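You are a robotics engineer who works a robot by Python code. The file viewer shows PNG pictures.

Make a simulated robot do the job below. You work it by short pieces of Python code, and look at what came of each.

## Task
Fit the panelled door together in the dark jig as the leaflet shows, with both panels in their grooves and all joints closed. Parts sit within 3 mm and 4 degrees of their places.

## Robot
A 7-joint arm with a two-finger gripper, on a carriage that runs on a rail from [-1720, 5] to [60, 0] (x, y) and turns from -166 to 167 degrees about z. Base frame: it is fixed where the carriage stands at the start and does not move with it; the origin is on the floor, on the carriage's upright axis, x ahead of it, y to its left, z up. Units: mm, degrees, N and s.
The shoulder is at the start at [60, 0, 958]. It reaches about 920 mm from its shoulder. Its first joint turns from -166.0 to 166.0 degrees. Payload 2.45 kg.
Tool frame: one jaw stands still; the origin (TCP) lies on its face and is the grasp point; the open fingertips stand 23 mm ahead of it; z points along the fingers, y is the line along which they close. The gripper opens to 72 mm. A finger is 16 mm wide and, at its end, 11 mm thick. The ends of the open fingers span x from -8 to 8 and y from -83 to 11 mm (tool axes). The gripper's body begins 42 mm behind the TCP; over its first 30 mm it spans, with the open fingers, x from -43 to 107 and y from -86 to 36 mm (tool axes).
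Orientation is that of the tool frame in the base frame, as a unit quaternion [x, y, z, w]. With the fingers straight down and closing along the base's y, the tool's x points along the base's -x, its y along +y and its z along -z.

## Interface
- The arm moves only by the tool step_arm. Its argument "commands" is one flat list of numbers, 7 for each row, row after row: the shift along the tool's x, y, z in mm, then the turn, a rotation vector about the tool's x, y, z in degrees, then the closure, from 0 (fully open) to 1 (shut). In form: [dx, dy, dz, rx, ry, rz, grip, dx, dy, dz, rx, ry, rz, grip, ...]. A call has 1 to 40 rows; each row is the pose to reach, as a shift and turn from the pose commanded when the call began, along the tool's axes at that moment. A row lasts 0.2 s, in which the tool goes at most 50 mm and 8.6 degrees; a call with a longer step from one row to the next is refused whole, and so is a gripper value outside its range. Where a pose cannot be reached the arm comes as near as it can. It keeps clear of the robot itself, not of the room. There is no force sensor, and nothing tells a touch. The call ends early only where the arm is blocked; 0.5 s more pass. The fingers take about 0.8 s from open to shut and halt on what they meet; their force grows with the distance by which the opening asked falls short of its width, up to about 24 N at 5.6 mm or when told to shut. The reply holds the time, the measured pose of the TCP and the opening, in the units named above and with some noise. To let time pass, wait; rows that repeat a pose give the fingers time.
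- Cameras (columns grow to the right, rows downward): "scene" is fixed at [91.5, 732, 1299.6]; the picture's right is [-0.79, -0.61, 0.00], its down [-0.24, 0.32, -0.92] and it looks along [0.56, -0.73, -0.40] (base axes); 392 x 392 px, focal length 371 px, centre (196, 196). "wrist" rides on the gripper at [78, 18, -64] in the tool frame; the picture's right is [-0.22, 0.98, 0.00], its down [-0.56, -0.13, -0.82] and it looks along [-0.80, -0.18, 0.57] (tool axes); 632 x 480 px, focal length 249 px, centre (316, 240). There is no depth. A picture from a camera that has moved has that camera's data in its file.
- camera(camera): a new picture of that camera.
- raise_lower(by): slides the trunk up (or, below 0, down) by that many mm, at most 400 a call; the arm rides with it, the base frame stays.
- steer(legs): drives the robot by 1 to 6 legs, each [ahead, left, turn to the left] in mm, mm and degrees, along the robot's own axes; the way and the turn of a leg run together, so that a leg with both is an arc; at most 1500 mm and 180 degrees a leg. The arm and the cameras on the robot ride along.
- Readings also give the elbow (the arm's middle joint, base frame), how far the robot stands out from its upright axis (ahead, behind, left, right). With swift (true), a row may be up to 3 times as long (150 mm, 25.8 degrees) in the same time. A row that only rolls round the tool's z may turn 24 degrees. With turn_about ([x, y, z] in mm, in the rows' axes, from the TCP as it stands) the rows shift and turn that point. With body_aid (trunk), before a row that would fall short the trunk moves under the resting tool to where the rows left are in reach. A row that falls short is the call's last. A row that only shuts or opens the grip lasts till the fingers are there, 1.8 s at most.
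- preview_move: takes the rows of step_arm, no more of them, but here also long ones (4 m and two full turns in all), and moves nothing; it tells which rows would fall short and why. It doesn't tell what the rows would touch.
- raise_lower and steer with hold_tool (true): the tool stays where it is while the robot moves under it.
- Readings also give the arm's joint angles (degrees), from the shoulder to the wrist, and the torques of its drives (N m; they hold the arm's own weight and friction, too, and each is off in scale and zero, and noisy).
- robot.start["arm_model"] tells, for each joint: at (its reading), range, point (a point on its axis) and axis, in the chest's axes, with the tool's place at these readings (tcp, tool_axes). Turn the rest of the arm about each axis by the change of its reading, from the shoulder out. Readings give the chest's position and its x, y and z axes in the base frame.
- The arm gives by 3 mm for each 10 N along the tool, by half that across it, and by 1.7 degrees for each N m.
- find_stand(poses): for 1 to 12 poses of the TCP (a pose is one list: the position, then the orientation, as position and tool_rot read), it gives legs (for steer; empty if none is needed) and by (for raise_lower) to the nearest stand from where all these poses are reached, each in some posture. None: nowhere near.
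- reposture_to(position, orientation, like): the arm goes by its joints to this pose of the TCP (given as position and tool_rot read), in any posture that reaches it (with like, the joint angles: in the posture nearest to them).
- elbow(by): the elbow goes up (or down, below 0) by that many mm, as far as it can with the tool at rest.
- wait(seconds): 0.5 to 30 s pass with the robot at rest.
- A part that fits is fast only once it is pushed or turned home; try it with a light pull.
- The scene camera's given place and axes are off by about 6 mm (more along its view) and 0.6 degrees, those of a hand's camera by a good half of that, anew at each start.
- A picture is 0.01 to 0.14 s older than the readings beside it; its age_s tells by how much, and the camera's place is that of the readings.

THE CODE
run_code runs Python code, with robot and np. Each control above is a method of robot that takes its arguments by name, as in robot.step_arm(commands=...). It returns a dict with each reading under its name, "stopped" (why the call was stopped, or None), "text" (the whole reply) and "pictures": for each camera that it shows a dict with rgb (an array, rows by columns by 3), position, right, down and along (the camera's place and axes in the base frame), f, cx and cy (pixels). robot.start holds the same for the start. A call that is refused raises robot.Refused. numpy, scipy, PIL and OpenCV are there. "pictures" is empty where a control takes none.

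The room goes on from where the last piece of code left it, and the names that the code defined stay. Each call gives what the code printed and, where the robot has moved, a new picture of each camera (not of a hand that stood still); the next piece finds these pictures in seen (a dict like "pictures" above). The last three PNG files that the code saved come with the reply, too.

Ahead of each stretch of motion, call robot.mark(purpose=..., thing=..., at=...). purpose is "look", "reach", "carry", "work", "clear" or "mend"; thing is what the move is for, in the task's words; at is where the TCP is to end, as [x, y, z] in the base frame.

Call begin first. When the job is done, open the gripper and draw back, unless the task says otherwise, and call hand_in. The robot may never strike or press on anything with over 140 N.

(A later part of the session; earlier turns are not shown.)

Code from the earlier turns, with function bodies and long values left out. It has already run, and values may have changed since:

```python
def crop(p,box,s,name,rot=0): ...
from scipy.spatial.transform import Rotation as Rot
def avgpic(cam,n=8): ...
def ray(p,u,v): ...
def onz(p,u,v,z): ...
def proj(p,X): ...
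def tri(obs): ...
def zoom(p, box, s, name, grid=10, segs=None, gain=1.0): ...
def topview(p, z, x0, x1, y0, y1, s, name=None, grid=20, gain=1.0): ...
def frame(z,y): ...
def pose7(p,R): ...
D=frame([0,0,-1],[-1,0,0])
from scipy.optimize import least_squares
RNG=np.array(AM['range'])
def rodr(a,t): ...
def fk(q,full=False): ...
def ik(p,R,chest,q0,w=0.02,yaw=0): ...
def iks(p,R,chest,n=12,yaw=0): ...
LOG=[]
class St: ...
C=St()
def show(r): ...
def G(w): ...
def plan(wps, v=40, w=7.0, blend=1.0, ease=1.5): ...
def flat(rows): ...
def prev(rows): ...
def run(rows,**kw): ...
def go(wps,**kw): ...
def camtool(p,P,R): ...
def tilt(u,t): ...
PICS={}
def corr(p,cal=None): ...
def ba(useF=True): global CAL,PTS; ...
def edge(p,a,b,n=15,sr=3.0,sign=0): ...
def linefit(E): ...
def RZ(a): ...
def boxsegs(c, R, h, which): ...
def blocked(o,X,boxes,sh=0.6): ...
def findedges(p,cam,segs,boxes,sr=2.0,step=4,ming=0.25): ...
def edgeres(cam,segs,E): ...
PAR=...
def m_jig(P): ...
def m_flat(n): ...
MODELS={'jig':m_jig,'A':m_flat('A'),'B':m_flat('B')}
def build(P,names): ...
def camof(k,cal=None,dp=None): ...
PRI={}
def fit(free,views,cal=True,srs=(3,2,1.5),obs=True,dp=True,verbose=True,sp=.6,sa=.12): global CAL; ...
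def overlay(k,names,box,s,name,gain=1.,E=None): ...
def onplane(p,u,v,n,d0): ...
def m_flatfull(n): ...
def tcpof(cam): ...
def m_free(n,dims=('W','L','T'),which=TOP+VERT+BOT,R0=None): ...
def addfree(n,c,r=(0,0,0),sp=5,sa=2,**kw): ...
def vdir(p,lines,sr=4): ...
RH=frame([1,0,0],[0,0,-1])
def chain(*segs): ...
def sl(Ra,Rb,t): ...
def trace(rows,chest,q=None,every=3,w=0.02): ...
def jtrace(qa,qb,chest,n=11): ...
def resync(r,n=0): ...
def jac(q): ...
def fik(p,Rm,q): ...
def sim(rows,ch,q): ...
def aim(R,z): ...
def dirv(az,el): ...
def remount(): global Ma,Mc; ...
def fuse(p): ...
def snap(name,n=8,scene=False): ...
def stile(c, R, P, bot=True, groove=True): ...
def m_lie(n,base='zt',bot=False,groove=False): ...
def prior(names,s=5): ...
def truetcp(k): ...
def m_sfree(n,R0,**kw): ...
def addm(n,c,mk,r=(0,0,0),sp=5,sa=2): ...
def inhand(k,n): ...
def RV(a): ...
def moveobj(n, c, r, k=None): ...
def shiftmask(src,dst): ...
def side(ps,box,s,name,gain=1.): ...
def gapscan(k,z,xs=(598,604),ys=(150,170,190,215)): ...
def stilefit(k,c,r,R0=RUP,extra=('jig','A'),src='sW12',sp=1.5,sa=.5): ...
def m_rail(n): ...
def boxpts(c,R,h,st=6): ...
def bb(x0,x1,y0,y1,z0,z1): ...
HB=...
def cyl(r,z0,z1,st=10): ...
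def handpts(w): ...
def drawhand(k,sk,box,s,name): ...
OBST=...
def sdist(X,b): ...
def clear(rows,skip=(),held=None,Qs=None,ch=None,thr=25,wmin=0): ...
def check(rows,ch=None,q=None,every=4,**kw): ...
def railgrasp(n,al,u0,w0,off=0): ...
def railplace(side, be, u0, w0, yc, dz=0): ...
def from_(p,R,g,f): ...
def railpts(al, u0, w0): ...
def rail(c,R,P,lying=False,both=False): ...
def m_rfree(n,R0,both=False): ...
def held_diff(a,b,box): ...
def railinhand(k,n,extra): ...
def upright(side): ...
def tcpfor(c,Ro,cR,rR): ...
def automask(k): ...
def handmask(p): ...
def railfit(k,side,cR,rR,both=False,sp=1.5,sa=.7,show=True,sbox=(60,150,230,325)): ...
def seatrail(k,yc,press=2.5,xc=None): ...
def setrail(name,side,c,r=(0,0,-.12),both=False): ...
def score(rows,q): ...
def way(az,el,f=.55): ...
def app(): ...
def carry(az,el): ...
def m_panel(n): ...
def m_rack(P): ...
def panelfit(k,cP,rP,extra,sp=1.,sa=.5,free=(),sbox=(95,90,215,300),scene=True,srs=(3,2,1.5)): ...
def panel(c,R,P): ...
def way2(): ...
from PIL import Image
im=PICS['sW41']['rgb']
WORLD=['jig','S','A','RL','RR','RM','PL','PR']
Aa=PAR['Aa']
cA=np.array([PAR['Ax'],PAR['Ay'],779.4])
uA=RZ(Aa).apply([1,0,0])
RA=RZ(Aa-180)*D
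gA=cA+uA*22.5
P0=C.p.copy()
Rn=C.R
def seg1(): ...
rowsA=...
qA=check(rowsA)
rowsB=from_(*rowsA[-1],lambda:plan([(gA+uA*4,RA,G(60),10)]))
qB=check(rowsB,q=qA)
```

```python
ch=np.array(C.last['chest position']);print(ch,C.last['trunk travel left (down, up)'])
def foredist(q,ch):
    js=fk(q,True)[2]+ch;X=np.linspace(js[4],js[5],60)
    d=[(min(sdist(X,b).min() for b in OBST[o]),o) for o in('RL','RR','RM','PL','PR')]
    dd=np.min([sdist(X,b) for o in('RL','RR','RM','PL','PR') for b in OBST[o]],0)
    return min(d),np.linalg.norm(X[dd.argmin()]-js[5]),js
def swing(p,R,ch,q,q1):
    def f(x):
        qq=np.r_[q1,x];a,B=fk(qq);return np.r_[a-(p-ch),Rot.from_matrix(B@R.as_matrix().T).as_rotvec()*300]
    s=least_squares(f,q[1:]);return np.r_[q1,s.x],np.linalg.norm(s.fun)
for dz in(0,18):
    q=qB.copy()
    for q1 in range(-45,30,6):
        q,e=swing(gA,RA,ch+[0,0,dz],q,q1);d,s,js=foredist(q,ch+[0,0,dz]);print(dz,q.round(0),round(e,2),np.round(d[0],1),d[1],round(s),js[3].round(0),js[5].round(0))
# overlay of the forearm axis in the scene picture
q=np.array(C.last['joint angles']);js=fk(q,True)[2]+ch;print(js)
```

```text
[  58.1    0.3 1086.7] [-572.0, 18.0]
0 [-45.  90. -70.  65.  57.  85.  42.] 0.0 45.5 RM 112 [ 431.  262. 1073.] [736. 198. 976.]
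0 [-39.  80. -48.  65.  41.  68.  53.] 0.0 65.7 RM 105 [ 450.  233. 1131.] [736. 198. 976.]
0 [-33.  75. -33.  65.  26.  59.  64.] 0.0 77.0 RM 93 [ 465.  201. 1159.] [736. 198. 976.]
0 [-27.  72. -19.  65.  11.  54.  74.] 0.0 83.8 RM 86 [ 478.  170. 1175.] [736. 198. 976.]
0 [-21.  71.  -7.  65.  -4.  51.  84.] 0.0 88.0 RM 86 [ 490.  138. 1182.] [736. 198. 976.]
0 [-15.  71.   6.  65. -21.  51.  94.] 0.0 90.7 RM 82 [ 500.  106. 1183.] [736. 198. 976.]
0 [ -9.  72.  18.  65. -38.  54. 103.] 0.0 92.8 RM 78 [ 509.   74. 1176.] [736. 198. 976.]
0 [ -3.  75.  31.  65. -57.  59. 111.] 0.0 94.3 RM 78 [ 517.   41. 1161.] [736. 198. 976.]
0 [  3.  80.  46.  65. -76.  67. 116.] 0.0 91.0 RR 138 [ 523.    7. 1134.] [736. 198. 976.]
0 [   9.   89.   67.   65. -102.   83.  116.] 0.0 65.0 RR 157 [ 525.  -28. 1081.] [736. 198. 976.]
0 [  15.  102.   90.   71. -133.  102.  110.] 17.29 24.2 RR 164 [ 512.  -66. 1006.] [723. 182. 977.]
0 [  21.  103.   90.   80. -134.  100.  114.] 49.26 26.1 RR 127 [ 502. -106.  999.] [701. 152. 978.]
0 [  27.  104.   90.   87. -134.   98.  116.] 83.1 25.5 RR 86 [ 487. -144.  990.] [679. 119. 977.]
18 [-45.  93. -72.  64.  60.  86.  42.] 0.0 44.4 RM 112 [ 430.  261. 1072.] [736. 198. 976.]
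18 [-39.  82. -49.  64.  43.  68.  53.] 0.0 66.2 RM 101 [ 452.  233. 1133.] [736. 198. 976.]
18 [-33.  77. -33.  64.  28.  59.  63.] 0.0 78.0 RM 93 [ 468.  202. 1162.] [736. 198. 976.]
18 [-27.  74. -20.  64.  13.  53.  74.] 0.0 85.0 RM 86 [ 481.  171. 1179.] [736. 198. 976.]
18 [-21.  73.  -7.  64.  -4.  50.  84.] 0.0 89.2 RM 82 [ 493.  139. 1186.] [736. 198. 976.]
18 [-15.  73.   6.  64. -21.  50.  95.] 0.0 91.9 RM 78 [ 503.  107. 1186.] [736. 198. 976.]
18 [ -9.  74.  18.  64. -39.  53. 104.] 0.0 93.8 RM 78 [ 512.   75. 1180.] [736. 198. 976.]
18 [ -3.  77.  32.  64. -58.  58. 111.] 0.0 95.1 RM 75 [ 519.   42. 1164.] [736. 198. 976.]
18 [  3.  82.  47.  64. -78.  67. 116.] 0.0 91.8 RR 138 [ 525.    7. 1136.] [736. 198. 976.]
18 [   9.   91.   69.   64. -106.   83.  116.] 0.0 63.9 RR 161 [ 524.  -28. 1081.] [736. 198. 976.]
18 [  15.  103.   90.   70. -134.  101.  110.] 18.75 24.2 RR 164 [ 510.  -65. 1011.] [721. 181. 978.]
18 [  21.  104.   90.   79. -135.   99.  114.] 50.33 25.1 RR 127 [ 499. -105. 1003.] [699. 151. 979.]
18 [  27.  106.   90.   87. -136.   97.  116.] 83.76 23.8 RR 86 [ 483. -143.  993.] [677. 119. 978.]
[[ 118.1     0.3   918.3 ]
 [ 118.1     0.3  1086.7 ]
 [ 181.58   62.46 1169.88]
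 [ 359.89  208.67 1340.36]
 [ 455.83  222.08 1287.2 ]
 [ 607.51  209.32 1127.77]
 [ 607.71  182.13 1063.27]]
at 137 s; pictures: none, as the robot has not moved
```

```python
stA=boxpts([0,-22.3,15.2],np.eye(3),np.array([150,22.5,9.45]))   # stile held across its width
XE=532.0;YP=-35.
pP=np.array([XE-16,YP,795.2])
def later(q1,az,el,f,chh=ch,verbose=False):
    q=qB.copy()
    for a in np.linspace(q[0],q1,6): q,e=swing(gA,RA,chh,q,a)
    r1=from_(gA,RA,1,lambda:plan([(gA+[4,0,40],RA,1,20),(gA+[4,-15,225],RZ(Aa-180+10)*D,1),((660,90,1040),RZ(-95)*D,1),((545,-20,1025),RZ(-20)*D,1),(pP+[-8,0,150],D,1),(pP+[0,0,20],D,1,30),(pP,D,1,8)],w=8,ease=2))
    Qs,m1,e=sim(r1,chh,q);qa=Qs[-1]
    pl=np.array([XE-23.8,YP,769.])
    r2=from_(pP,D,G(56),lambda:plan([(pP+[-4,0,35],D,G(56),20),(pP+[-45,0,40],aim(sl(D,RH,f),dirv(az,el)),G(40)),(pl+[-45,0,-4],RH,G(34)),(pl+[0,0,-4],RH,G(34),15)],w=7,ease=2))
    Q2,m2,e2=sim(r2,chh,qa)
    if verbose: print(Q2.round(0))
    print(q1,az,el,'| qa',qa.round(0),m1.min().round(0),'| level',Q2[-1].round(0),'marg',m2.min().round(0),'step',np.abs(np.diff(Q2,axis=0)).max().round(0),'sum',np.abs(np.diff(Q2,axis=0)).sum().round(0),len(r2))
    return q,r1,r2,qa,Q2[-1]
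for q1 in(-30,-21,-9):
    for az in(-45,-25,0,25,45): later(q1,az,-50,.45)
```

```text
-30 -45 -50 | qa [  6.  53.   1. 124. -19.   3. -78.] 19.0 | level [ -43.  109.  -33.  130.  101. -139.   28.] marg -3.0 step 15.0 sum 631.0 22
-30 -25 -50 | qa [  6.  53.   1. 124. -19.   3. -78.] 19.0 | level [ -34.  104.  -28.  130.  112. -160.   37.] marg -5.0 step 29.0 sum 700.0 21
-30 0 -50 | qa [  6.  53.   1. 124. -19.   3. -78.] 19.0 | level [  33.   96.   16.  130.   40. -169.  -51.] marg -11.0 step 17.0 sum 493.0 20
-30 25 -50 | qa [  6.  53.   1. 124. -19.   3. -78.] 19.0 | level [  43.   99.   22.  130.   11. -144.  -83.] marg -3.0 step 14.0 sum 389.0 21
-30 45 -50 | qa [  6.  53.   1. 124. -19.   3. -78.] 19.0 | level [  51.  103.   27.  130.   -5. -129. -102.] marg -1.0 step 13.0 sum 398.0 22
-21 -45 -50 | qa [  8.  53.   3. 124. -50.   4. -48.] 19.0 | level [ -51.  115.  -37.  130.   96. -124.   26.] marg -3.0 step 16.0 sum 643.0 22
-21 -25 -50 | qa [  8.  53.   3. 124. -50.   4. -48.] 19.0 | level [ -37.  106.  -30.  130.  107. -151.   32.] marg -5.0 step 17.0 sum 697.0 21
-21 0 -50 | qa [  8.  53.   3. 124. -50.   4. -48.] 19.0 | level [  32.   96.   15.  130.   54. -182.  -38.] marg -24.0 step 18.0 sum 637.0 20
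-21 25 -50 | qa [  8.  53.   3. 124. -50.   4. -48.] 19.0 | level [  37.   97.   18.  130.   24. -156.  -68.] marg -3.0 step 16.0 sum 516.0 21
-21 45 -50 | qa [  8.  53.   3. 124. -50.   4. -48.] 19.0 | level [  44.  100.   22.  130.    9. -142.  -86.] marg -1.0 step 13.0 sum 460.0 22
-9 -45 -50 | qa [ 31.  59.  32. 124. -97.  31. -22.] 19.0 | level [ -30.  102.  -26.  130. -230.  178.   54.] marg -66.0 step 17.0 sum 643.0 22
-9 -25 -50 | qa [ 31.  59.  32. 124. -97.  31. -22.] 19.0 | level [ -32.  103.  -27.  130. -244.  195.   40.] marg -88.0 step 25.0 sum 710.0 21
-9 0 -50 | qa [ 31.  59.  32. 124. -97.  31. -22.] 19.0 | level [  47.  101.   24.  130. -280.  137.  -15.] marg -122.0 step 20.0 sum 584.0 20
-9 25 -50 | qa [ 31.  59.  32. 124. -97.  31. -22.] 19.0 | level [  73.  116.   37.  130. -267.   94.  -13.] marg -107.0 step 20.0 sum 533.0 21
-9 45 -50 | qa [ 31.  59.  32. 124. -97.  31. -22.] 19.0 | level [  91.  129.   42.  130. -259.   69.  -16.] marg -98.0 step 18.0 sum 531.0 22
at 137 s; pictures: none, as the robot has not moved
```

```python
def later(q1,YP,az,el,f=.45,dch=(0,0,0),verbose=False):
    q=qB.copy()
    for a in np.linspace(q[0],q1,6): q,e=swing(gA,RA,ch,q,a)
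    pP=np.array([XE-16,YP,795.2]);s=np.sign(YP-198)
    r1=from_(gA,RA,1,lambda:plan([(gA+[4,0,40],RA,1,20),(gA+[4,15*s,225],RZ(Aa-180+10)*D,1),((650,(198+YP)/2,1040),RZ(-95)*D,1),((545,YP-15*s,1025),RZ(-20)*D,1),(pP+[-8,0,150],D,1),(pP+[0,0,20],D,1,30),(pP,D,1,8)],w=8,ease=2))
    Qs,m1,e=sim(r1,ch,q);qa=Qs[-1];chh=ch+dch
    if np.any(dch):
        for t in np.linspace(0,1,12): qa,e=fik(pP-(ch+t*np.array(dch)),D.as_matrix(),qa)
    pl=np.array([XE-23.8,YP,769.])
    r2=from_(pP,D,G(56),lambda:plan([(pP+[-4,0,35],D,G(56),20),(pP+[-45,0,40],aim(sl(D,RH,f),dirv(az,el)),G(40)),(pl+[-45,0,-4],RH,G(34)),(pl+[0,0,-4],RH,G(34),15)],w=7,ease=2))
    Q2,m2,e2=sim(r2,chh,qa)
    if verbose: print(Q2.round(0))
    print(q1,YP,az,el,dch,'| qa',qa.round(0),m1.min().round(0),'| level',Q2[-1].round(0),'marg',m2.min().round(0),'step',np.abs(np.diff(Q2,axis=0)).max().round(0),'sum',np.abs(np.diff(Q2,axis=0)).sum().round(0),len(r2))
    return q,r1,r2,qa,Q2[-1]
for dch in[(0,0,0),(0,0,-130)]:
  for q1 in(-30,-21,-9):
    for az in(-25,0,25): later(q1,410,az,-50,dch=dch)
```

```text
-30 410 -25 -50 (0, 0, 0) | qa [-40.  63.   9.  88. -25.  35. -41.] 44.0 | level [-112.  123.  -73.   93.  -19.   19.   46.] marg -5.0 step 8.0 sum 411.0 21
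-30 410 0 -50 (0, 0, 0) | qa [-40.  63.   9.  88. -25.  35. -41.] 44.0 | level [-114.  128.  -78.   93.    6.   18.   24.] marg -10.0 step 11.0 sum 465.0 20
-30 410 25 -50 (0, 0, 0) | qa [-40.  63.   9.  88. -25.  35. -41.] 44.0 | level [-115.  135.  -86.   93.   37.   23.   -3.] marg -17.0 step 13.0 sum 559.0 21
-21 410 -25 -50 (0, 0, 0) | qa [-32.  65.  23.  88. -48.  41. -26.] 47.0 | level [-97.  99. -45.  93. -97.  51.  83.] marg 19.0 step 12.0 sum 414.0 21
-21 410 0 -50 (0, 0, 0) | qa [-32.  65.  23.  88. -48.  41. -26.] 47.0 | level [-111.  120.  -70.   93.  -36.   21.   59.] marg -2.0 step 17.0 sum 520.0 20
-21 410 25 -50 (0, 0, 0) | qa [-32.  65.  23.  88. -48.  41. -26.] 47.0 | level [-114.  128.  -79.   93.    9.   19.   22.] marg -10.0 step 21.0 sum 596.0 21
-9 410 -25 -50 (0, 0, 0) | qa [-21.  71.  41.  88. -75.  53. -16.] 46.0 | level [ -72.   85.  -11.   93. -137.   94.   64.] marg 27.0 step 9.0 sum 365.0 21
-9 410 0 -50 (0, 0, 0) | qa [-21.  71.  41.  88. -75.  53. -16.] 46.0 | level [ -69.   85.   -8.   93. -141.   98.   61.] marg 23.0 step 13.0 sum 401.0 20
-9 410 25 -50 (0, 0, 0) | qa [-21.  71.  41.  88. -75.  53. -16.] 46.0 | level [ -64.   85.   -1.   93. -150.  106.   55.] marg 10.0 step 18.0 sum 454.0 21
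-30 410 -25 -50 (0, 0, -130) | qa [-39.  49.  11.  90. -26.  49. -47.] 44.0 | level [-111.  104.  -72.  107.  -78.   14.   90.] marg 14.0 step 13.0 sum 496.0 21
-30 410 0 -50 (0, 0, -130) | qa [-39.  49.  11.  90. -26.  49. -47.] 44.0 | level [-113.  112.  -79.  107.  -23.    5.   45.] marg 6.0 step 13.0 sum 498.0 20
-30 410 25 -50 (0, 0, -130) | qa [-39.  49.  11.  90. -26.  49. -47.] 44.0 | level [-114.  114.  -81.  107.   16.    5.    8.] marg 4.0 step 16.0 sum 523.0 21
-21 410 -25 -50 (0, 0, -130) | qa [-28.  52.  28.  90. -46.  53. -34.] 47.0 | level [ -84.   71.  -27.  107. -127.   77.   72.] marg 35.0 step 11.0 sum 411.0 21
-21 410 0 -50 (0, 0, -130) | qa [-28.  52.  28.  90. -46.  53. -34.] 47.0 | level [ -85.   72.  -29.  107. -125.   74.   74.] marg 31.0 step 15.0 sum 461.0 20
-21 410 25 -50 (0, 0, -130) | qa [-28.  52.  28.  90. -46.  53. -34.] 47.0 | level [-113.  113.  -80.  107.  -11.    5.   34.] marg 5.0 step 42.0 sum 630.0 21
-9 410 -25 -50 (0, 0, -130) | qa [-18.  59.  48.  90. -68.  64. -24.] 46.0 | level [ -67.   67.   -5.  107. -146.  101.   55.] marg 18.0 step 8.0 sum 373.0 21
-9 410 0 -50 (0, 0, -130) | qa [-18.  59.  48.  90. -68.  64. -24.] 46.0 | level [ -65.   67.   -3.  107. -147.  102.   54.] marg 17.0 step 10.0 sum 405.0 20
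-9 410 25 -50 (0, 0, -130) | qa [-18.  59.  48.  90. -68.  64. -24.] 46.0 | level [ -62.   67.    1.  107. -151.  107.   50.] marg 13.0 step 15.0 sum 451.0 21
at 137 s; pictures: none, as the robot has not moved
```

```python
rowsA=from_(P0+[0,0,1],Rn,G(30),lambda:plan([(P0+[-3,0,8],Rn,G(30),8),(P0+[-3,0,55],Rn,G(42),25),(P0+[10,5,95],Rn,G(60),25)],w=8,ease=1.5))
qA=check(rowsA)
q,r1,r2,qa,ql=later(-10,410,-25,-50,verbose=True)
pH=gA+uA*4+[0,0,260]
rr=from_(gA,RA,G(60),lambda:plan([(pH,RA,G(60))]));qH=sim(rr,ch,q)[0][-1];print('qH',qH.round(1))
for t in np.linspace(0,1,11):
    p,R=fk(qA+(qH-qA)*t);print((p+ch).round(0),R[:,2].round(2))
rb=from_(pH,RA,G(60),lambda:plan([(gA+uA*4,RA,G(60))]));qg=check(rb,q=qH)
check(r1,q=qg,held=stA,skip=('A',),wmin=45)
check(r2,q=qa,skip=('A',))
pl=np.array([XE-23.8,410,769.])
stB=boxpts([0,-9,30],np.eye(3),np.array([150,9.45,22.5]))
r3=from_(pl,RH,1,lambda:plan([(pl+[-6,0,12],RH,1,8),(pl+[-30,-20,130],aim(sl(D,RH,.55),dirv(-20,-42)),1),((530,280,1040),sl(D,RH,.1),1),((602,198,1050),D,1),((602,198,1035),D,1,10)],w=7,ease=2))
qe=check(r3,q=ql,held=stB,skip=('A',),wmin=19)
```

```text
rows 7 margin [118.  71. 112.  47. 144.  95.  80.] maxstep [0. 2. 1. 2. 2. 4. 2.] err 0.0
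  end q [-46.  40. -35.  93. -20.  69. -92.]
  clear: [(('fix', 'PR'), (0.9, 0)), (('black', 'RM'), (11.0, 0)), (('mov', 'PR'), (22.3, 1)), (('body', 'RM'), (23.3, 0))]
[[ -22.   71.   40.   88.  -73.   52.  -16.]
 [ -22.   70.   40.   88.  -73.   52.  -16.]
 [ -22.   69.   41.   89.  -72.   53.  -17.]
 [ -23.   66.   40.   91.  -73.   53.  -14.]
 [ -26.   64.   36.   93.  -77.   52.   -6.]
 [ -31.   62.   32.   96.  -82.   52.    3.]
 [ -36.   61.   27.   97.  -87.   54.   11.]
 [ -41.   60.   23.   99.  -92.   57.   17.]
 [ -46.   60.   19.   99.  -95.   61.   23.]
 [ -51.   61.   16.  100. -100.   64.   28.]
 [ -55.   62.   12.  102. -106.   66.   36.]
 [ -58.   64.    9.  103. -113.   69.   44.]
 [ -62.   67.    5.  103. -119.   72.   50.]
 [ -66.   70.    2.  103. -124.   77.   55.]
 [ -69.   73.   -2.  102. -128.   81.   59.]
 [ -72.   77.   -5.  101. -130.   86.   62.]
 [ -75.   81.   -8.   99. -132.   91.   64.]
 [ -77.   84.  -11.   97. -133.   94.   65.]
 [ -76.   85.  -12.   95. -134.   94.   65.]
 [ -75.   86.  -12.   94. -135.   93.   65.]
 [ -74.   86.  -13.   93. -135.   92.   65.]
 [ -73.   86.  -13.   93. -135.   92.   65.]]
-10 410 -25 -50 (0, 0, 0) | qa [-22.  71.  40.  88. -73.  52. -16.] 46.0 | level [ -73.   86.  -13.   93. -135.   92.   65.] marg 29.0 step 9.0 sum 368.0 21
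qH [ -9.6  51.1  17.6  61.  -38.3  82.8  87.8]
[ 618.  145. 1057.] [ 0.01 -0.39 -0.92]
[ 630.  156. 1049.] [ 0.   -0.37 -0.93]
[ 641.  166. 1042.] [-0.   -0.35 -0.94]
[ 653.  176. 1036.] [-0.01 -0.32 -0.95]
[ 664.  184. 1032.] [-0.02 -0.29 -0.96]
[ 676.  191. 1030.] [-0.02 -0.25 -0.97]
[ 688.  197. 1030.] [-0.02 -0.21 -0.98]
[ 700.  201. 1033.] [-0.02 -0.16 -0.99]
[ 713.  203. 1038.] [-0.02 -0.11 -0.99]
[ 726.  202. 1045.] [-0.01 -0.06 -1.  ]
[ 740.  198. 1055.] [ 0.  0. -1.]
  rows 8 margin [154.  46. 129.  59. 126.  81.  71.] maxstep [0. 4. 0. 2. 1. 5. 3.] err 0.0
  end q [-10.  72.  16.  64. -36.  54. 101.]
  clear: [(('fix', 'table'), (1.6, 7)), (('mov', 'table'), (1.6, 7)), (('fix', 'A'), (3.9, 6)), (('mov', 'A'), (11.0, 6)), (('mov', 'jig'), (20.5, 7))]
  rows 37 margin [142.  46.  99.  55.  91.  86.  70.] maxstep [1. 3. 2. 3. 2. 5. 6.] err 0.0
  end q [-22.  71.  40.  88. -73.  52. -16.]
  clear: [(('held', 'table'), (0.6, 36)), (('mov', 'table'), (2.2, 36)), (('fix', 'table'), (6.1, 0)), (('held', 'jig'), (20.6, 36)), (('held', 'RL'), (23.9, 9))]
  rows 21 margin [ 87.  32. 106.  44.  29.  70. 107.] maxstep [5. 4. 5. 2. 7. 5. 9.] err 0.0
  end q [ -73.   86.  -13.   93. -135.   92.   65.]
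  clear: [(('fix', 'table'), (-0.2, 20)), (('mov', 'table'), (6.6, 0))]
  rows 21 margin [ 90.  32. 106.  34.  29.  72. 107.] maxstep [ 9.  5.  6.  4. 11.  6. 15.] err 0.0
  end q [  5.  39.  40.  98. -48.  63. -59.]
  clear: [(('held', 'table'), (0.1, 0)), (('fix', 'table'), (0.6, 0)), (('held', 'RL'), (6.5, 20)), (('held', 'RM'), (6.6, 20)), (('held', 'RR'), (6.9, 20)), (('held', 'PL'), (19.4, 20)), (('held', 'PR'), (19.4, 20)), (('mov', 'table'), (19.6, 0)), (('held', 'jig'), (21.5, 0))]
at 137 s; pictures: none, as the robot has not moved
```

```python
robot.mark(purpose='clear',thing='second panel',at=list(map(float,P0+[10,5,95])))
rows=[(P0+[0,0,1],Rn,1),(P0+[0,0,1],Rn,G(30))]+rowsA
run(rows)
robot.mark(purpose='reach',thing='top stile',at=list(map(float,pH)))
r=robot.reposture_to(position=list(map(float,pH)),orientation=list(map(float,RA.as_quat())),like=list(map(float,qH)))
print(r['text'])
resync(r);C.g=G(60)
snap('W42',8,scene=True)
```

```text
t 139.5 pos [617.3, 145.6, 1055.8] err [-0.52  0.58 -1.29] rerr [ 0.09 -0.03  0.03] w 59.8 stopped None
 q [-45.0, 39.4, -33.5, 93.3, -20.5, 68.8, -91.0] tau [-1.06, -33.11, -2.64, -8.1, -0.58, -0.08, 0.07] chest [58.3, 0.2, 1086.7] elbow [333.1, 186.3, 1380.9]
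t: 144.9
position: [740.1, 197.6, 1054.6]
tool_rot: [0.681, 0.732, 0.0, 0.0]
width: 59.8
joint angles: [-9.2, 51.4, 18.2, 61.0, -38.8, 82.6, 88.2]
joint torques: [-0.66, -39.61, 1.76, -9.62, 0.05, 0.15, -0.06]
elbow: [451.8, 63.8, 1312.8]
trunk travel left (down, up): [-572.0, 18.0]
robot x, y, heading: [59.1, 4.3, -0.0]
stands out: [731.0, 1988.0, 305.0, 218.0]
chest position: [58.7, 0.2, 1090.0]
chest axes: [[1.0, 0.0017, -0.0001], [-0.0017, 1.0, -0.0001], [0.0001, 0.0001, 1.0]]
W42 tcp-cmd [ 0.08  0.09 -0.38] [-0.    0.06  0.04]
at 145 s; pictures: scene, wrist
```

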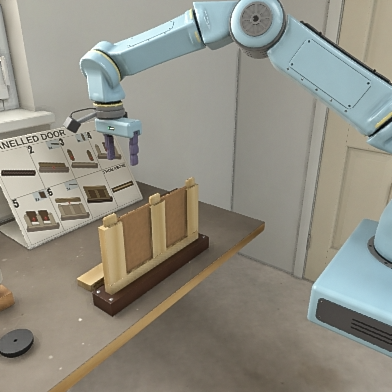

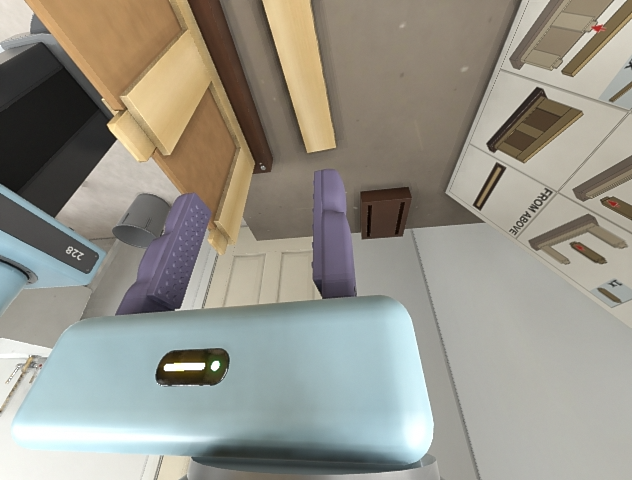

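```python
pre=gA+uA*4+[0,0,45]
rows=plan([(gA+uA*4+[0,0,110],RA,G(60),40),(pre,RA,G(60),25)],ease=2)
check(rows);prev(rows)
robot.mark(purpose='reach',thing='top stile',at=list(map(float,gA)))
run(rows)
snap('W43',10,scene=True);automask('W43')
fit([],{'W43':WORLD,'sW43':WORLD},cal=False,obs=False,srs=(3,2,1.5),sp=.8,sa=.15)
P,R=truetcp('W43');print(P-C.p,np.degrees((R*C.R.inv()).as_rotvec()))
overlay('W43',WORLD,(100,0,460,310),3.2,'a.png',gain=1.2)
overlay('sW43',WORLD,(60,100,215,320),5,'b.png')
```

```text
rows 9 margin [155.  50. 129.  59. 125.  81.  71.] maxstep [0. 3. 0. 2. 1. 5. 3.] err 0.0
  end q [ -9.  68.  17.  66. -36.  57. 101.]
  clear: []
9 every row is in reach
t 147.1 pos [739.8, 198.9, 839.0] err [ 0.29  1.03 -0.6 ] rerr [-0.   -0.   -0.05] w 59.8 stopped None
 q [-9.1, 68.3, 17.9, 65.7, -37.5, 57.5, 101.2] tau [0.15, -42.62, 2.05, -8.04, 0.19, 0.06, -0.02] chest [58.7, 0.1, 1089.8] elbow [499.9, 73.5, 1206.1]
W43 tcp-cmd [ 0.48  1.2  -0.07] [-0.01  0.07 -0.04]

W43 458 med|e| 0.29 [-0.77 -0.11  0.3   0.14  0.1  -0.04]
sW43 288 med|e| 0.16 None
[-0.29  1.09  0.23] [ 0.13  0.17 -0.08]
at 147 s; pictures: scene, wrist, a.png, b.png
```

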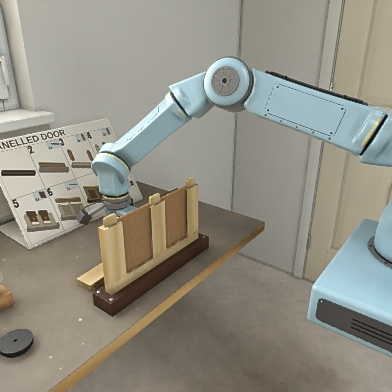

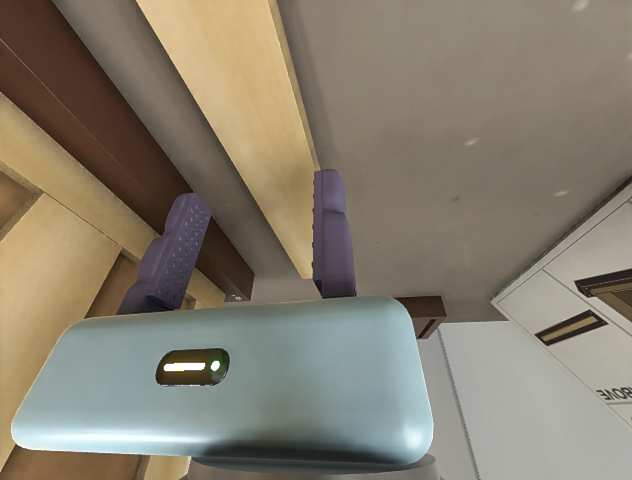

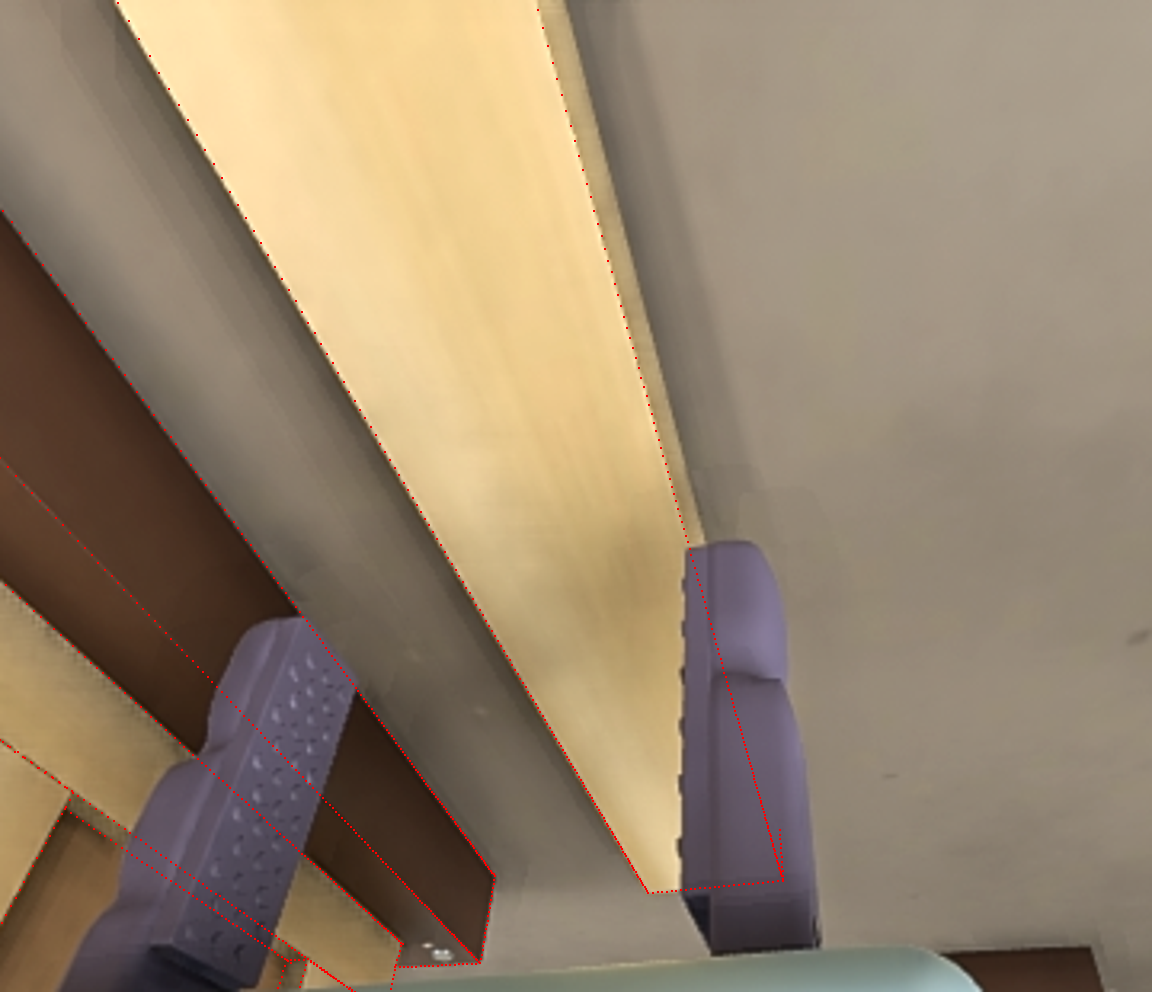

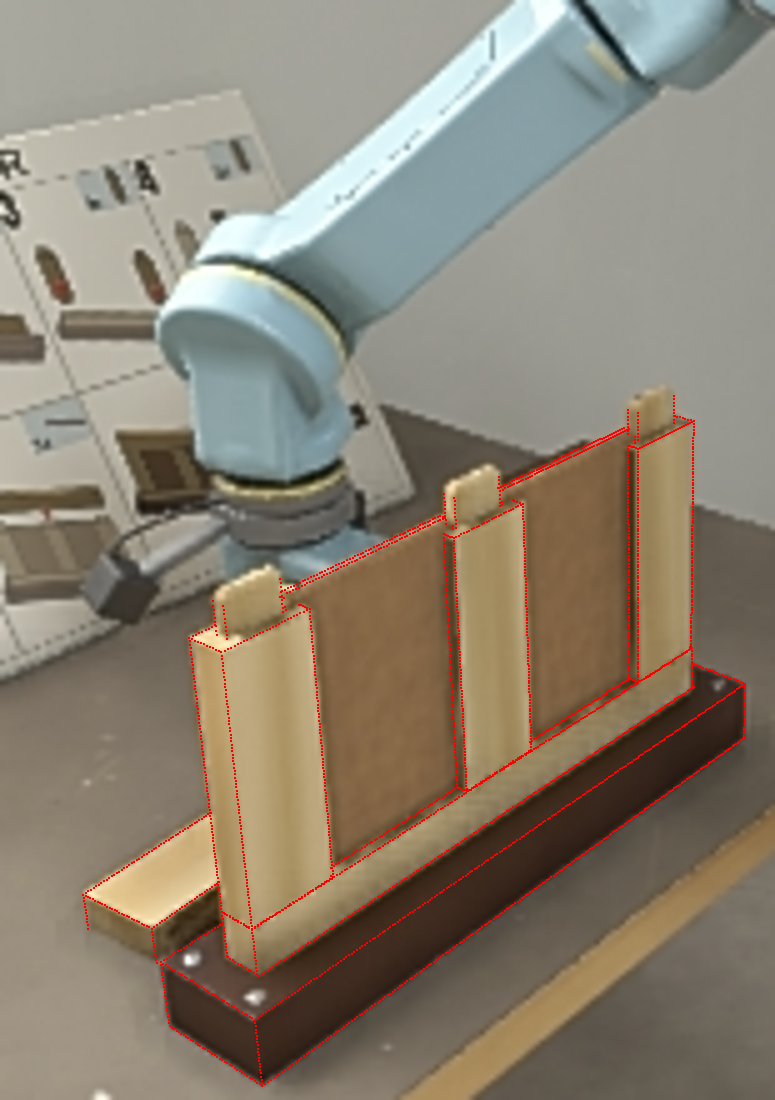

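```python
g2=gA+[0.2,-1.0,-0.3]
rows=plan([(g2+uA*3.5+[0,0,14],RA,G(60),16),(g2+uA*2.5+[0,0,1],RA,G(58),8),(g2+uA*0.2,RA,G(54),4)],ease=1.2)
check(rows,skip=('A',))
robot.mark(purpose='reach',thing='top stile',at=list(map(float,g2)))
run(rows+[(g2+uA*0.2,RA,1)])
snap('W44',10,scene=True);automask('W44')
for k,v in zip(['A2x','A2y','A2a'],[PAR['Ax'],PAR['Ay'],PAR['Aa']]): PAR[k]=v;PRI[k]=(v,1.5)
MODELS['A2']=m_lie('A2')
WORLD=['jig','S','RL','RR','RM','PL','PR']
fit(['A2x','A2y','A2a'],{'W44':WORLD+['A2'],'sW44':WORLD+['A2']},cal=False,obs=False,srs=(3,2,1.5),sp=.7,sa=.12)
P,R=truetcp('W44');print(P-C.p,np.degrees((R*C.R.inv()).as_rotvec()),R.inv().apply(np.array([PAR['A2x'],PAR['A2y'],779.4])-P))
overlay('W44',WORLD+['A2'],(100,0,460,310),3.2,'a.png',gain=1.2)
```

```text
rows 6 margin [155.  45. 129.  63. 126. 106.  69.] maxstep [0. 1. 0. 1. 0. 1. 0.] err 0.0
  end q [ -9.  72.  17.  65. -37.  53. 103.]
  clear: [(('fix', 'table'), (1.3, 5)), (('mov', 'table'), (1.3, 5)), (('mov', 'jig'), (20.3, 2))]
t 149.4 pos [734.5, 197.9, 794.8] err [-1.42  1.32  0.5 ] rerr [-0.08 -0.08  0.11] w 44.5 stopped None
 q [-9.5, 72.5, 16.9, 64.8, -36.8, 53.5, 102.4] tau [0.43, -43.09, 2.35, -7.51, 0.21, 0.04, -0.09] chest [58.7, 0.2, 1089.8] elbow [508.4, 76.0, 1178.1]
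W44 tcp-cmd [-0.45  1.32  0.34] [-0.05  0.04  0.12]
A2x=713.58(0.26) A2y=195.99(0.38) A2a=4.32(0.15)
W44 290 med|e| 0.21 [ 0.11 -0.01  0.18 -0.07  0.03 -0.01]
sW44 277 med|e| 0.16 None
[-0.34  1.31  0.52] [-0.12  0.07  0.1 ] [ -0.15 -22.06  15.45]
at 149 s; pictures: scene, wrist, a.png
```

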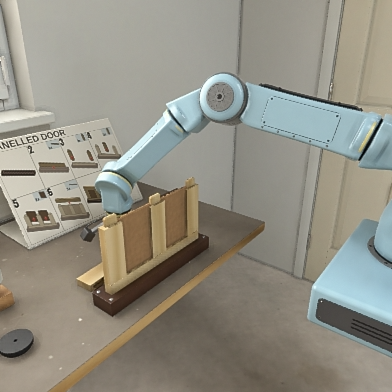

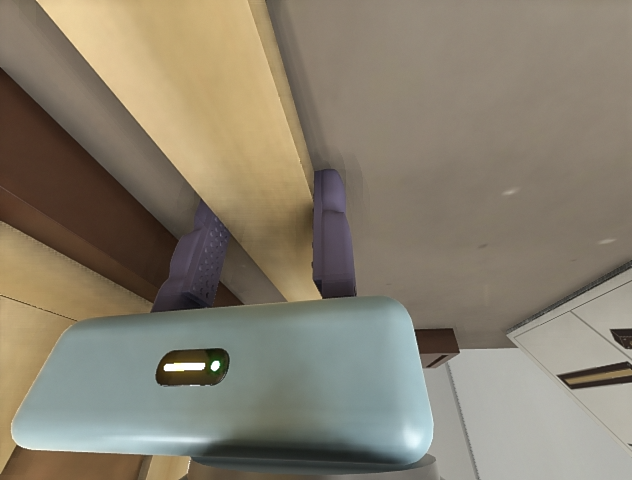

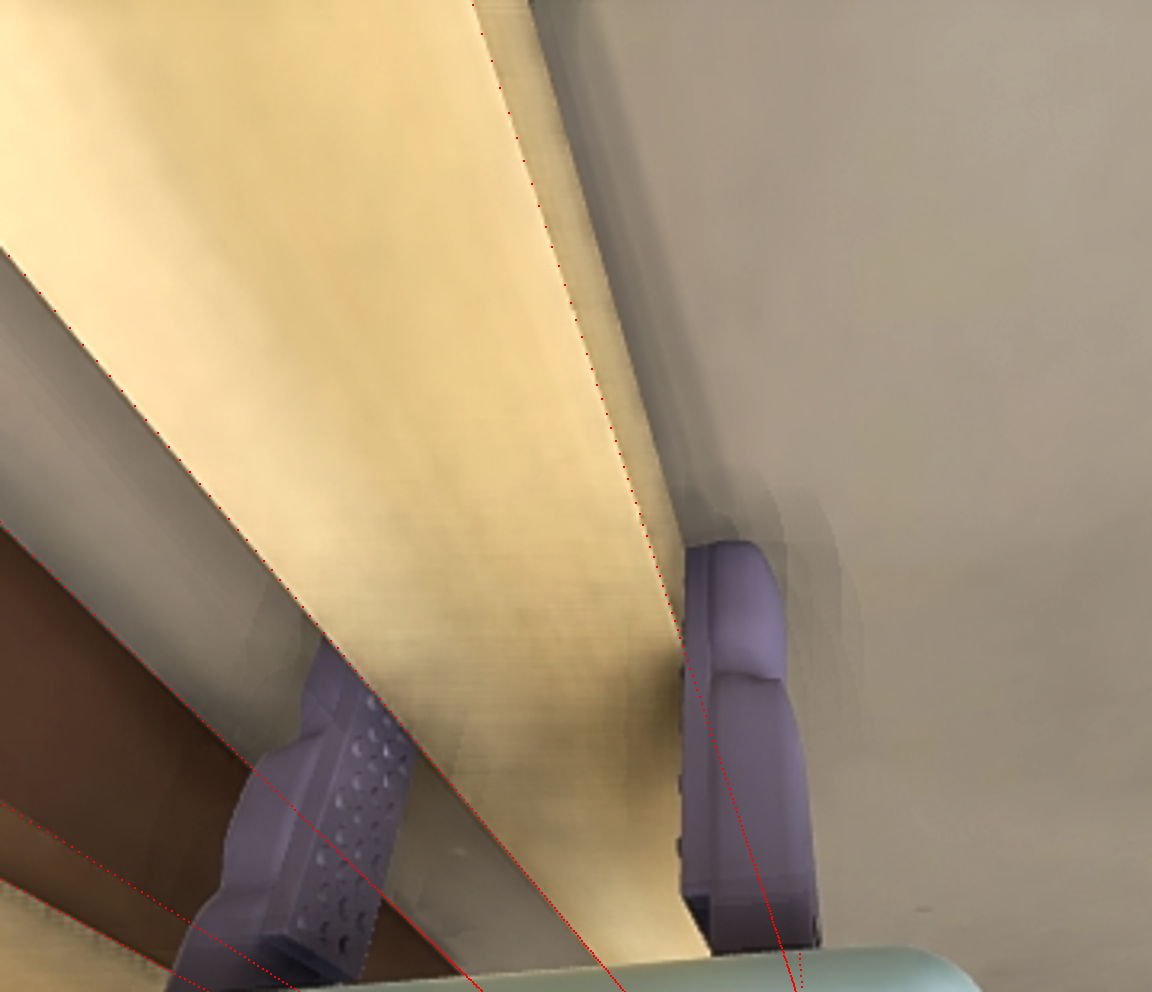

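```python
del OBST['A']
cA_=np.array([-0.15,-22.06,15.45])
robot.mark(purpose='carry',thing='top stile',at=[516.,410.,795.])
go([(C.p+[0,0,14],RA,1,5)],ease=1.5)
snap('W45',8,scene=True);automask('W45')
P,R=PICS['W45']['tcp']
ks=addm('H45',P+R.apply(cA_),m_sfree('H45',np.eye(3)),r=(0,0,4.35),sp=1,sa=1)
fit(ks,{'W45':WORLD+['H45'],'sW45':WORLD+['H45']},cal=False,obs=False,srs=(3,2,1.5),sp=.7,sa=.12)
cS,rS=inhand('W45','H45');print(cS,np.degrees((rS*RZ(180)*D).as_rotvec()))
overlay('W45',WORLD+['H45'],(100,0,460,310),3.2,'a.png',gain=1.2)
overlay('sW45',WORLD+['H45'],(60,180,215,320),6,'b.png')
```

```text
t 150.6 pos [735.7, 195.9, 808.3] err [-0.22 -0.68 -0.  ] rerr [-0.08 -0.08  0.11] w 44.5 stopped None
 q [-9.4, 70.8, 16.8, 65.9, -36.6, 54.1, 102.1] tau [-0.23, -43.38, 2.22, -7.81, 0.15, 0.15, -0.04] chest [58.7, 0.2, 1089.8] elbow [504.9, 77.0, 1186.8]
W45 tcp-cmd [0.18 0.04 0.71] [-0.04  0.02  0.12]
H45x=713.57(0.29) H45y=195.03(0.35) H45z=794.25(0.32) H45a=-0.28(0.18) H45b=0.05(0.23) H45c=4.53(0.14)
W45 398 med|e| 0.10 [-0.73 -0.08  0.43 -0.06  0.03 -0.02]
sW45 290 med|e| 0.17 None
[  0.21 -21.84  15.22] [ 0.01 -0.18 -0.07]
at 151 s; pictures: scene, wrist, a.png, b.png
```

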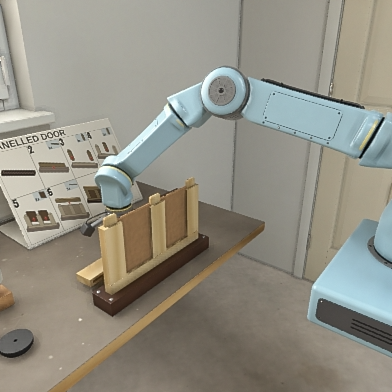

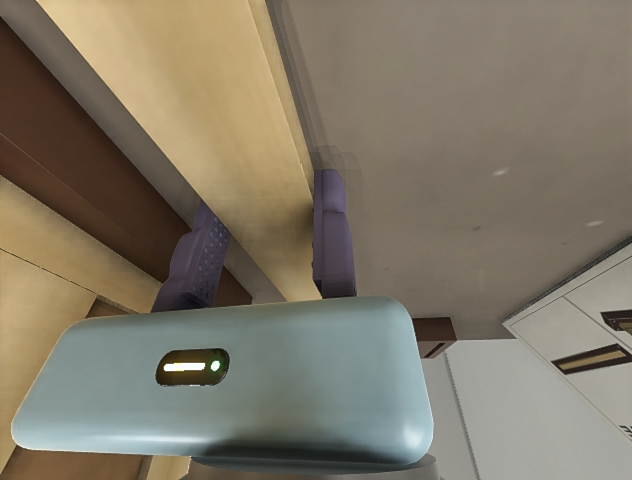

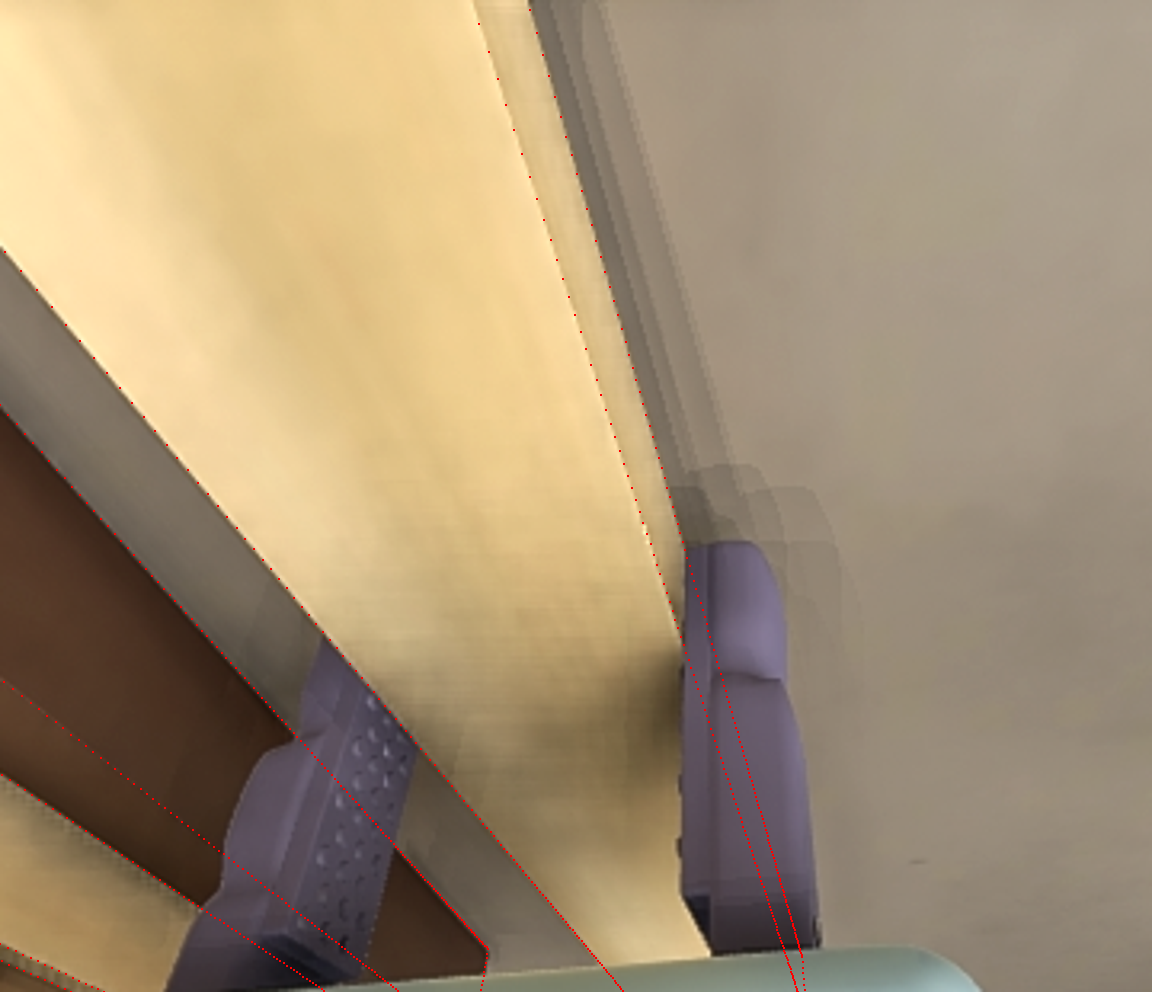

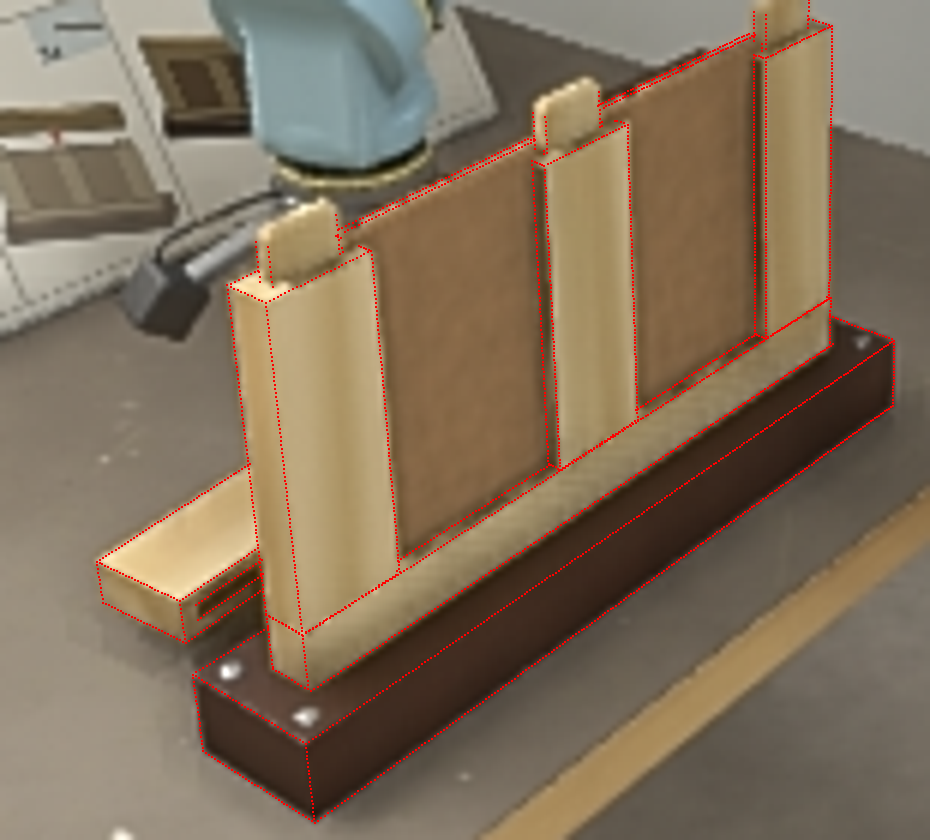

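```python
YP=405.
pP=np.array([XE-15.5,YP,795.])
rows=plan([(gA+[6,2,60],RA,1,25),(gA+[14,15,225],RZ(Aa-180+12)*D,1,36),((660,290,1048),RZ(-95)*D,1),((540,YP-10,1030),RZ(-18)*D,1),(pP+[-10,0,150],D,1,36),(pP+[0,0,45],D,1,30),(pP+[0,0,14],D,1,14)],w=8,ease=2.5)
qq=check(rows,held=stA,wmin=45,thr=40);r=prev(rows)
print(np.round([np.r_[p,np.degrees((R*D.inv()).as_rotvec()[2])] for p,R,g in rows]))
```

```text
rows 36 margin [143.  47.  99.  54.  91.  84.  70.] maxstep [1. 3. 2. 3. 2. 5. 6.] err 0.0
  end q [-21.  69.  41.  89. -73.  53. -16.]
  clear: [(('held', 'table'), (14.4, 35)), (('mov', 'table'), (16.0, 35)), (('fix', 'table'), (19.9, 0)), (('held', 'jig'), (20.1, 35)), (('held', 'RL'), (26.0, 9)), (('body', 'RM'), (28.5, 0)), (('mov', 'jig'), (29.4, 35)), (('mov', 'RL'), (34.9, 24)), (('body', 'PL'), (35.5, 0)), (('body', 'PR'), (36.8, 0)), (('body', 'RL'), (38.8, 32)), (('held', 'S'), (39.6, 35))]
36 every row is in reach
[[ 736.  197.  813. -176.]
 [ 738.  198.  827. -176.]
 [ 741.  200.  853. -175.]
 [ 743.  202.  884. -173.]
 [ 745.  205.  919. -171.]
 [ 746.  207.  955. -168.]
 [ 748.  210.  989. -166.]
 [ 745.  215. 1013. -161.]
 [ 738.  223. 1023. -155.]
 [ 727.  232. 1027. -147.]
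 [ 717.  241. 1030. -139.]
 [ 707.  250. 1033. -131.]
 [ 696.  258. 1036. -123.]
 [ 686.  267. 1040. -115.]
 [ 676.  276. 1043. -107.]
 [ 665.  285. 1046.  -99.]
 [ 654.  295. 1047.  -91.]
 [ 642.  306. 1045.  -84.]
 [ 630.  316. 1043.  -76.]
 [ 618.  327. 1042.  -68.]
 [ 605.  338. 1040.  -60.]
 [ 593.  349. 1038.  -52.]
 [ 581.  359. 1036.  -44.]
 [ 569.  370. 1034.  -36.]
 [ 556.  381. 1032.  -28.]
 [ 544.  390. 1025.  -21.]
 [ 531.  397. 1006.  -13.]
 [ 519.  401.  975.   -6.]
 [ 511.  404.  943.   -2.]
 [ 510.  405.  913.   -0.]
 [ 512.  405.  884.   -0.]
 [ 515.  405.  856.   -0.]
 [ 516.  405.  834.   -0.]
 [ 516.  405.  820.   -0.]
 [ 516.  405.  812.   -0.]
 [ 516.  405.  809.    0.]]
at 151 s; pictures: scene, wrist
```

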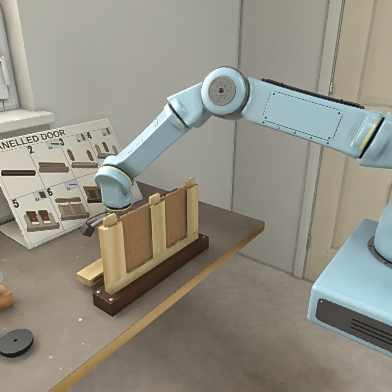

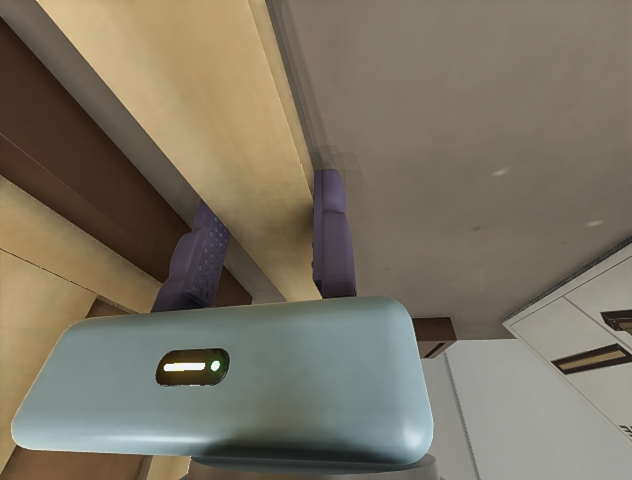

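```python
robot.mark(purpose='carry',thing='top stile',at=list(map(float,pP)))
run(rows)
snap('W46',12,scene=True);automask('W46')
P,R=PICS['W46']['tcp']
RFL=RZ(180).as_matrix()
ks=addm('H46',P+R.apply(cS),m_sfree('H46',RFL),r=(0,0,0),sp=1,sa=1)
fit(ks,{'W46':WORLD+['H46'],'sW46':WORLD+['H46']},cal=False,obs=False,srs=(3,2,1.5),sp=.7,sa=.12)
c6,r6=inhand('W46','H46');print(c6,np.degrees((r6*D).as_rotvec()),truetcp('W46')[0]-C.p)
overlay('W46',WORLD+['H46'],(100,0,500,310),3.,'a.png',gain=1.2)
overlay('sW46',WORLD+['H46'],(30,220,215,392),6,'b.png')
print([k for k in MODELS])
```

```text
t 158.1 pos [515.6, 406.0, 809.1] err [-0.9  1.   0.1] rerr [0.24 0.08 0.16] w 44.5 stopped None
 q [-20.4, 69.8, 41.4, 89.2, -74.0, 53.0, -16.2] tau [-0.41, -40.1, 5.02, -4.92, -0.07, 0.01, 0.0] chest [58.8, 0.3, 1089.9] elbow [476.2, 159.1, 1204.0]
W46 tcp-cmd [ 0.13  0.5  -0.08] [0.17 0.05 0.16]
H46x=538.65(0.30) H46y=403.82(0.25) H46z=793.15(0.31) H46a=0.10(0.16) H46b=0.20(0.22) H46c=0.13(0.15)
W46 249 med|e| 0.10 [ 0.04 -1.13 -0.42 -0.04 -0.02  0.02]
sW46 203 med|e| 0.13 None
[  0.67 -21.99  15.34] [-0.16  0.04  0.06] [ 0.17 -0.63 -0.5 ]
['jig', 'A', 'B', 'B2', 'B1', 'H8', 'H9', 'tab', 'J', 'B3', 'H11', 'H12', 'H13', 'H14', 'H15', 'H16', 'H17', 'R1', 'R2', 'R3', 'S', 'R1g', 'H21', 'H22', 'RL', 'R2g', 'H25', 'H26', 'RR', 'R3g', 'H28', 'H29', 'RM', 'rack', 'P1', 'P2', 'H32', 'H33', 'H34', 'H35', 'PL', 'H37', 'H38', 'H39', 'H40', 'H41', 'PR', 'A2', 'H45', 'H46']
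at 158 s; pictures: scene, wrist, a.png, b.png
```

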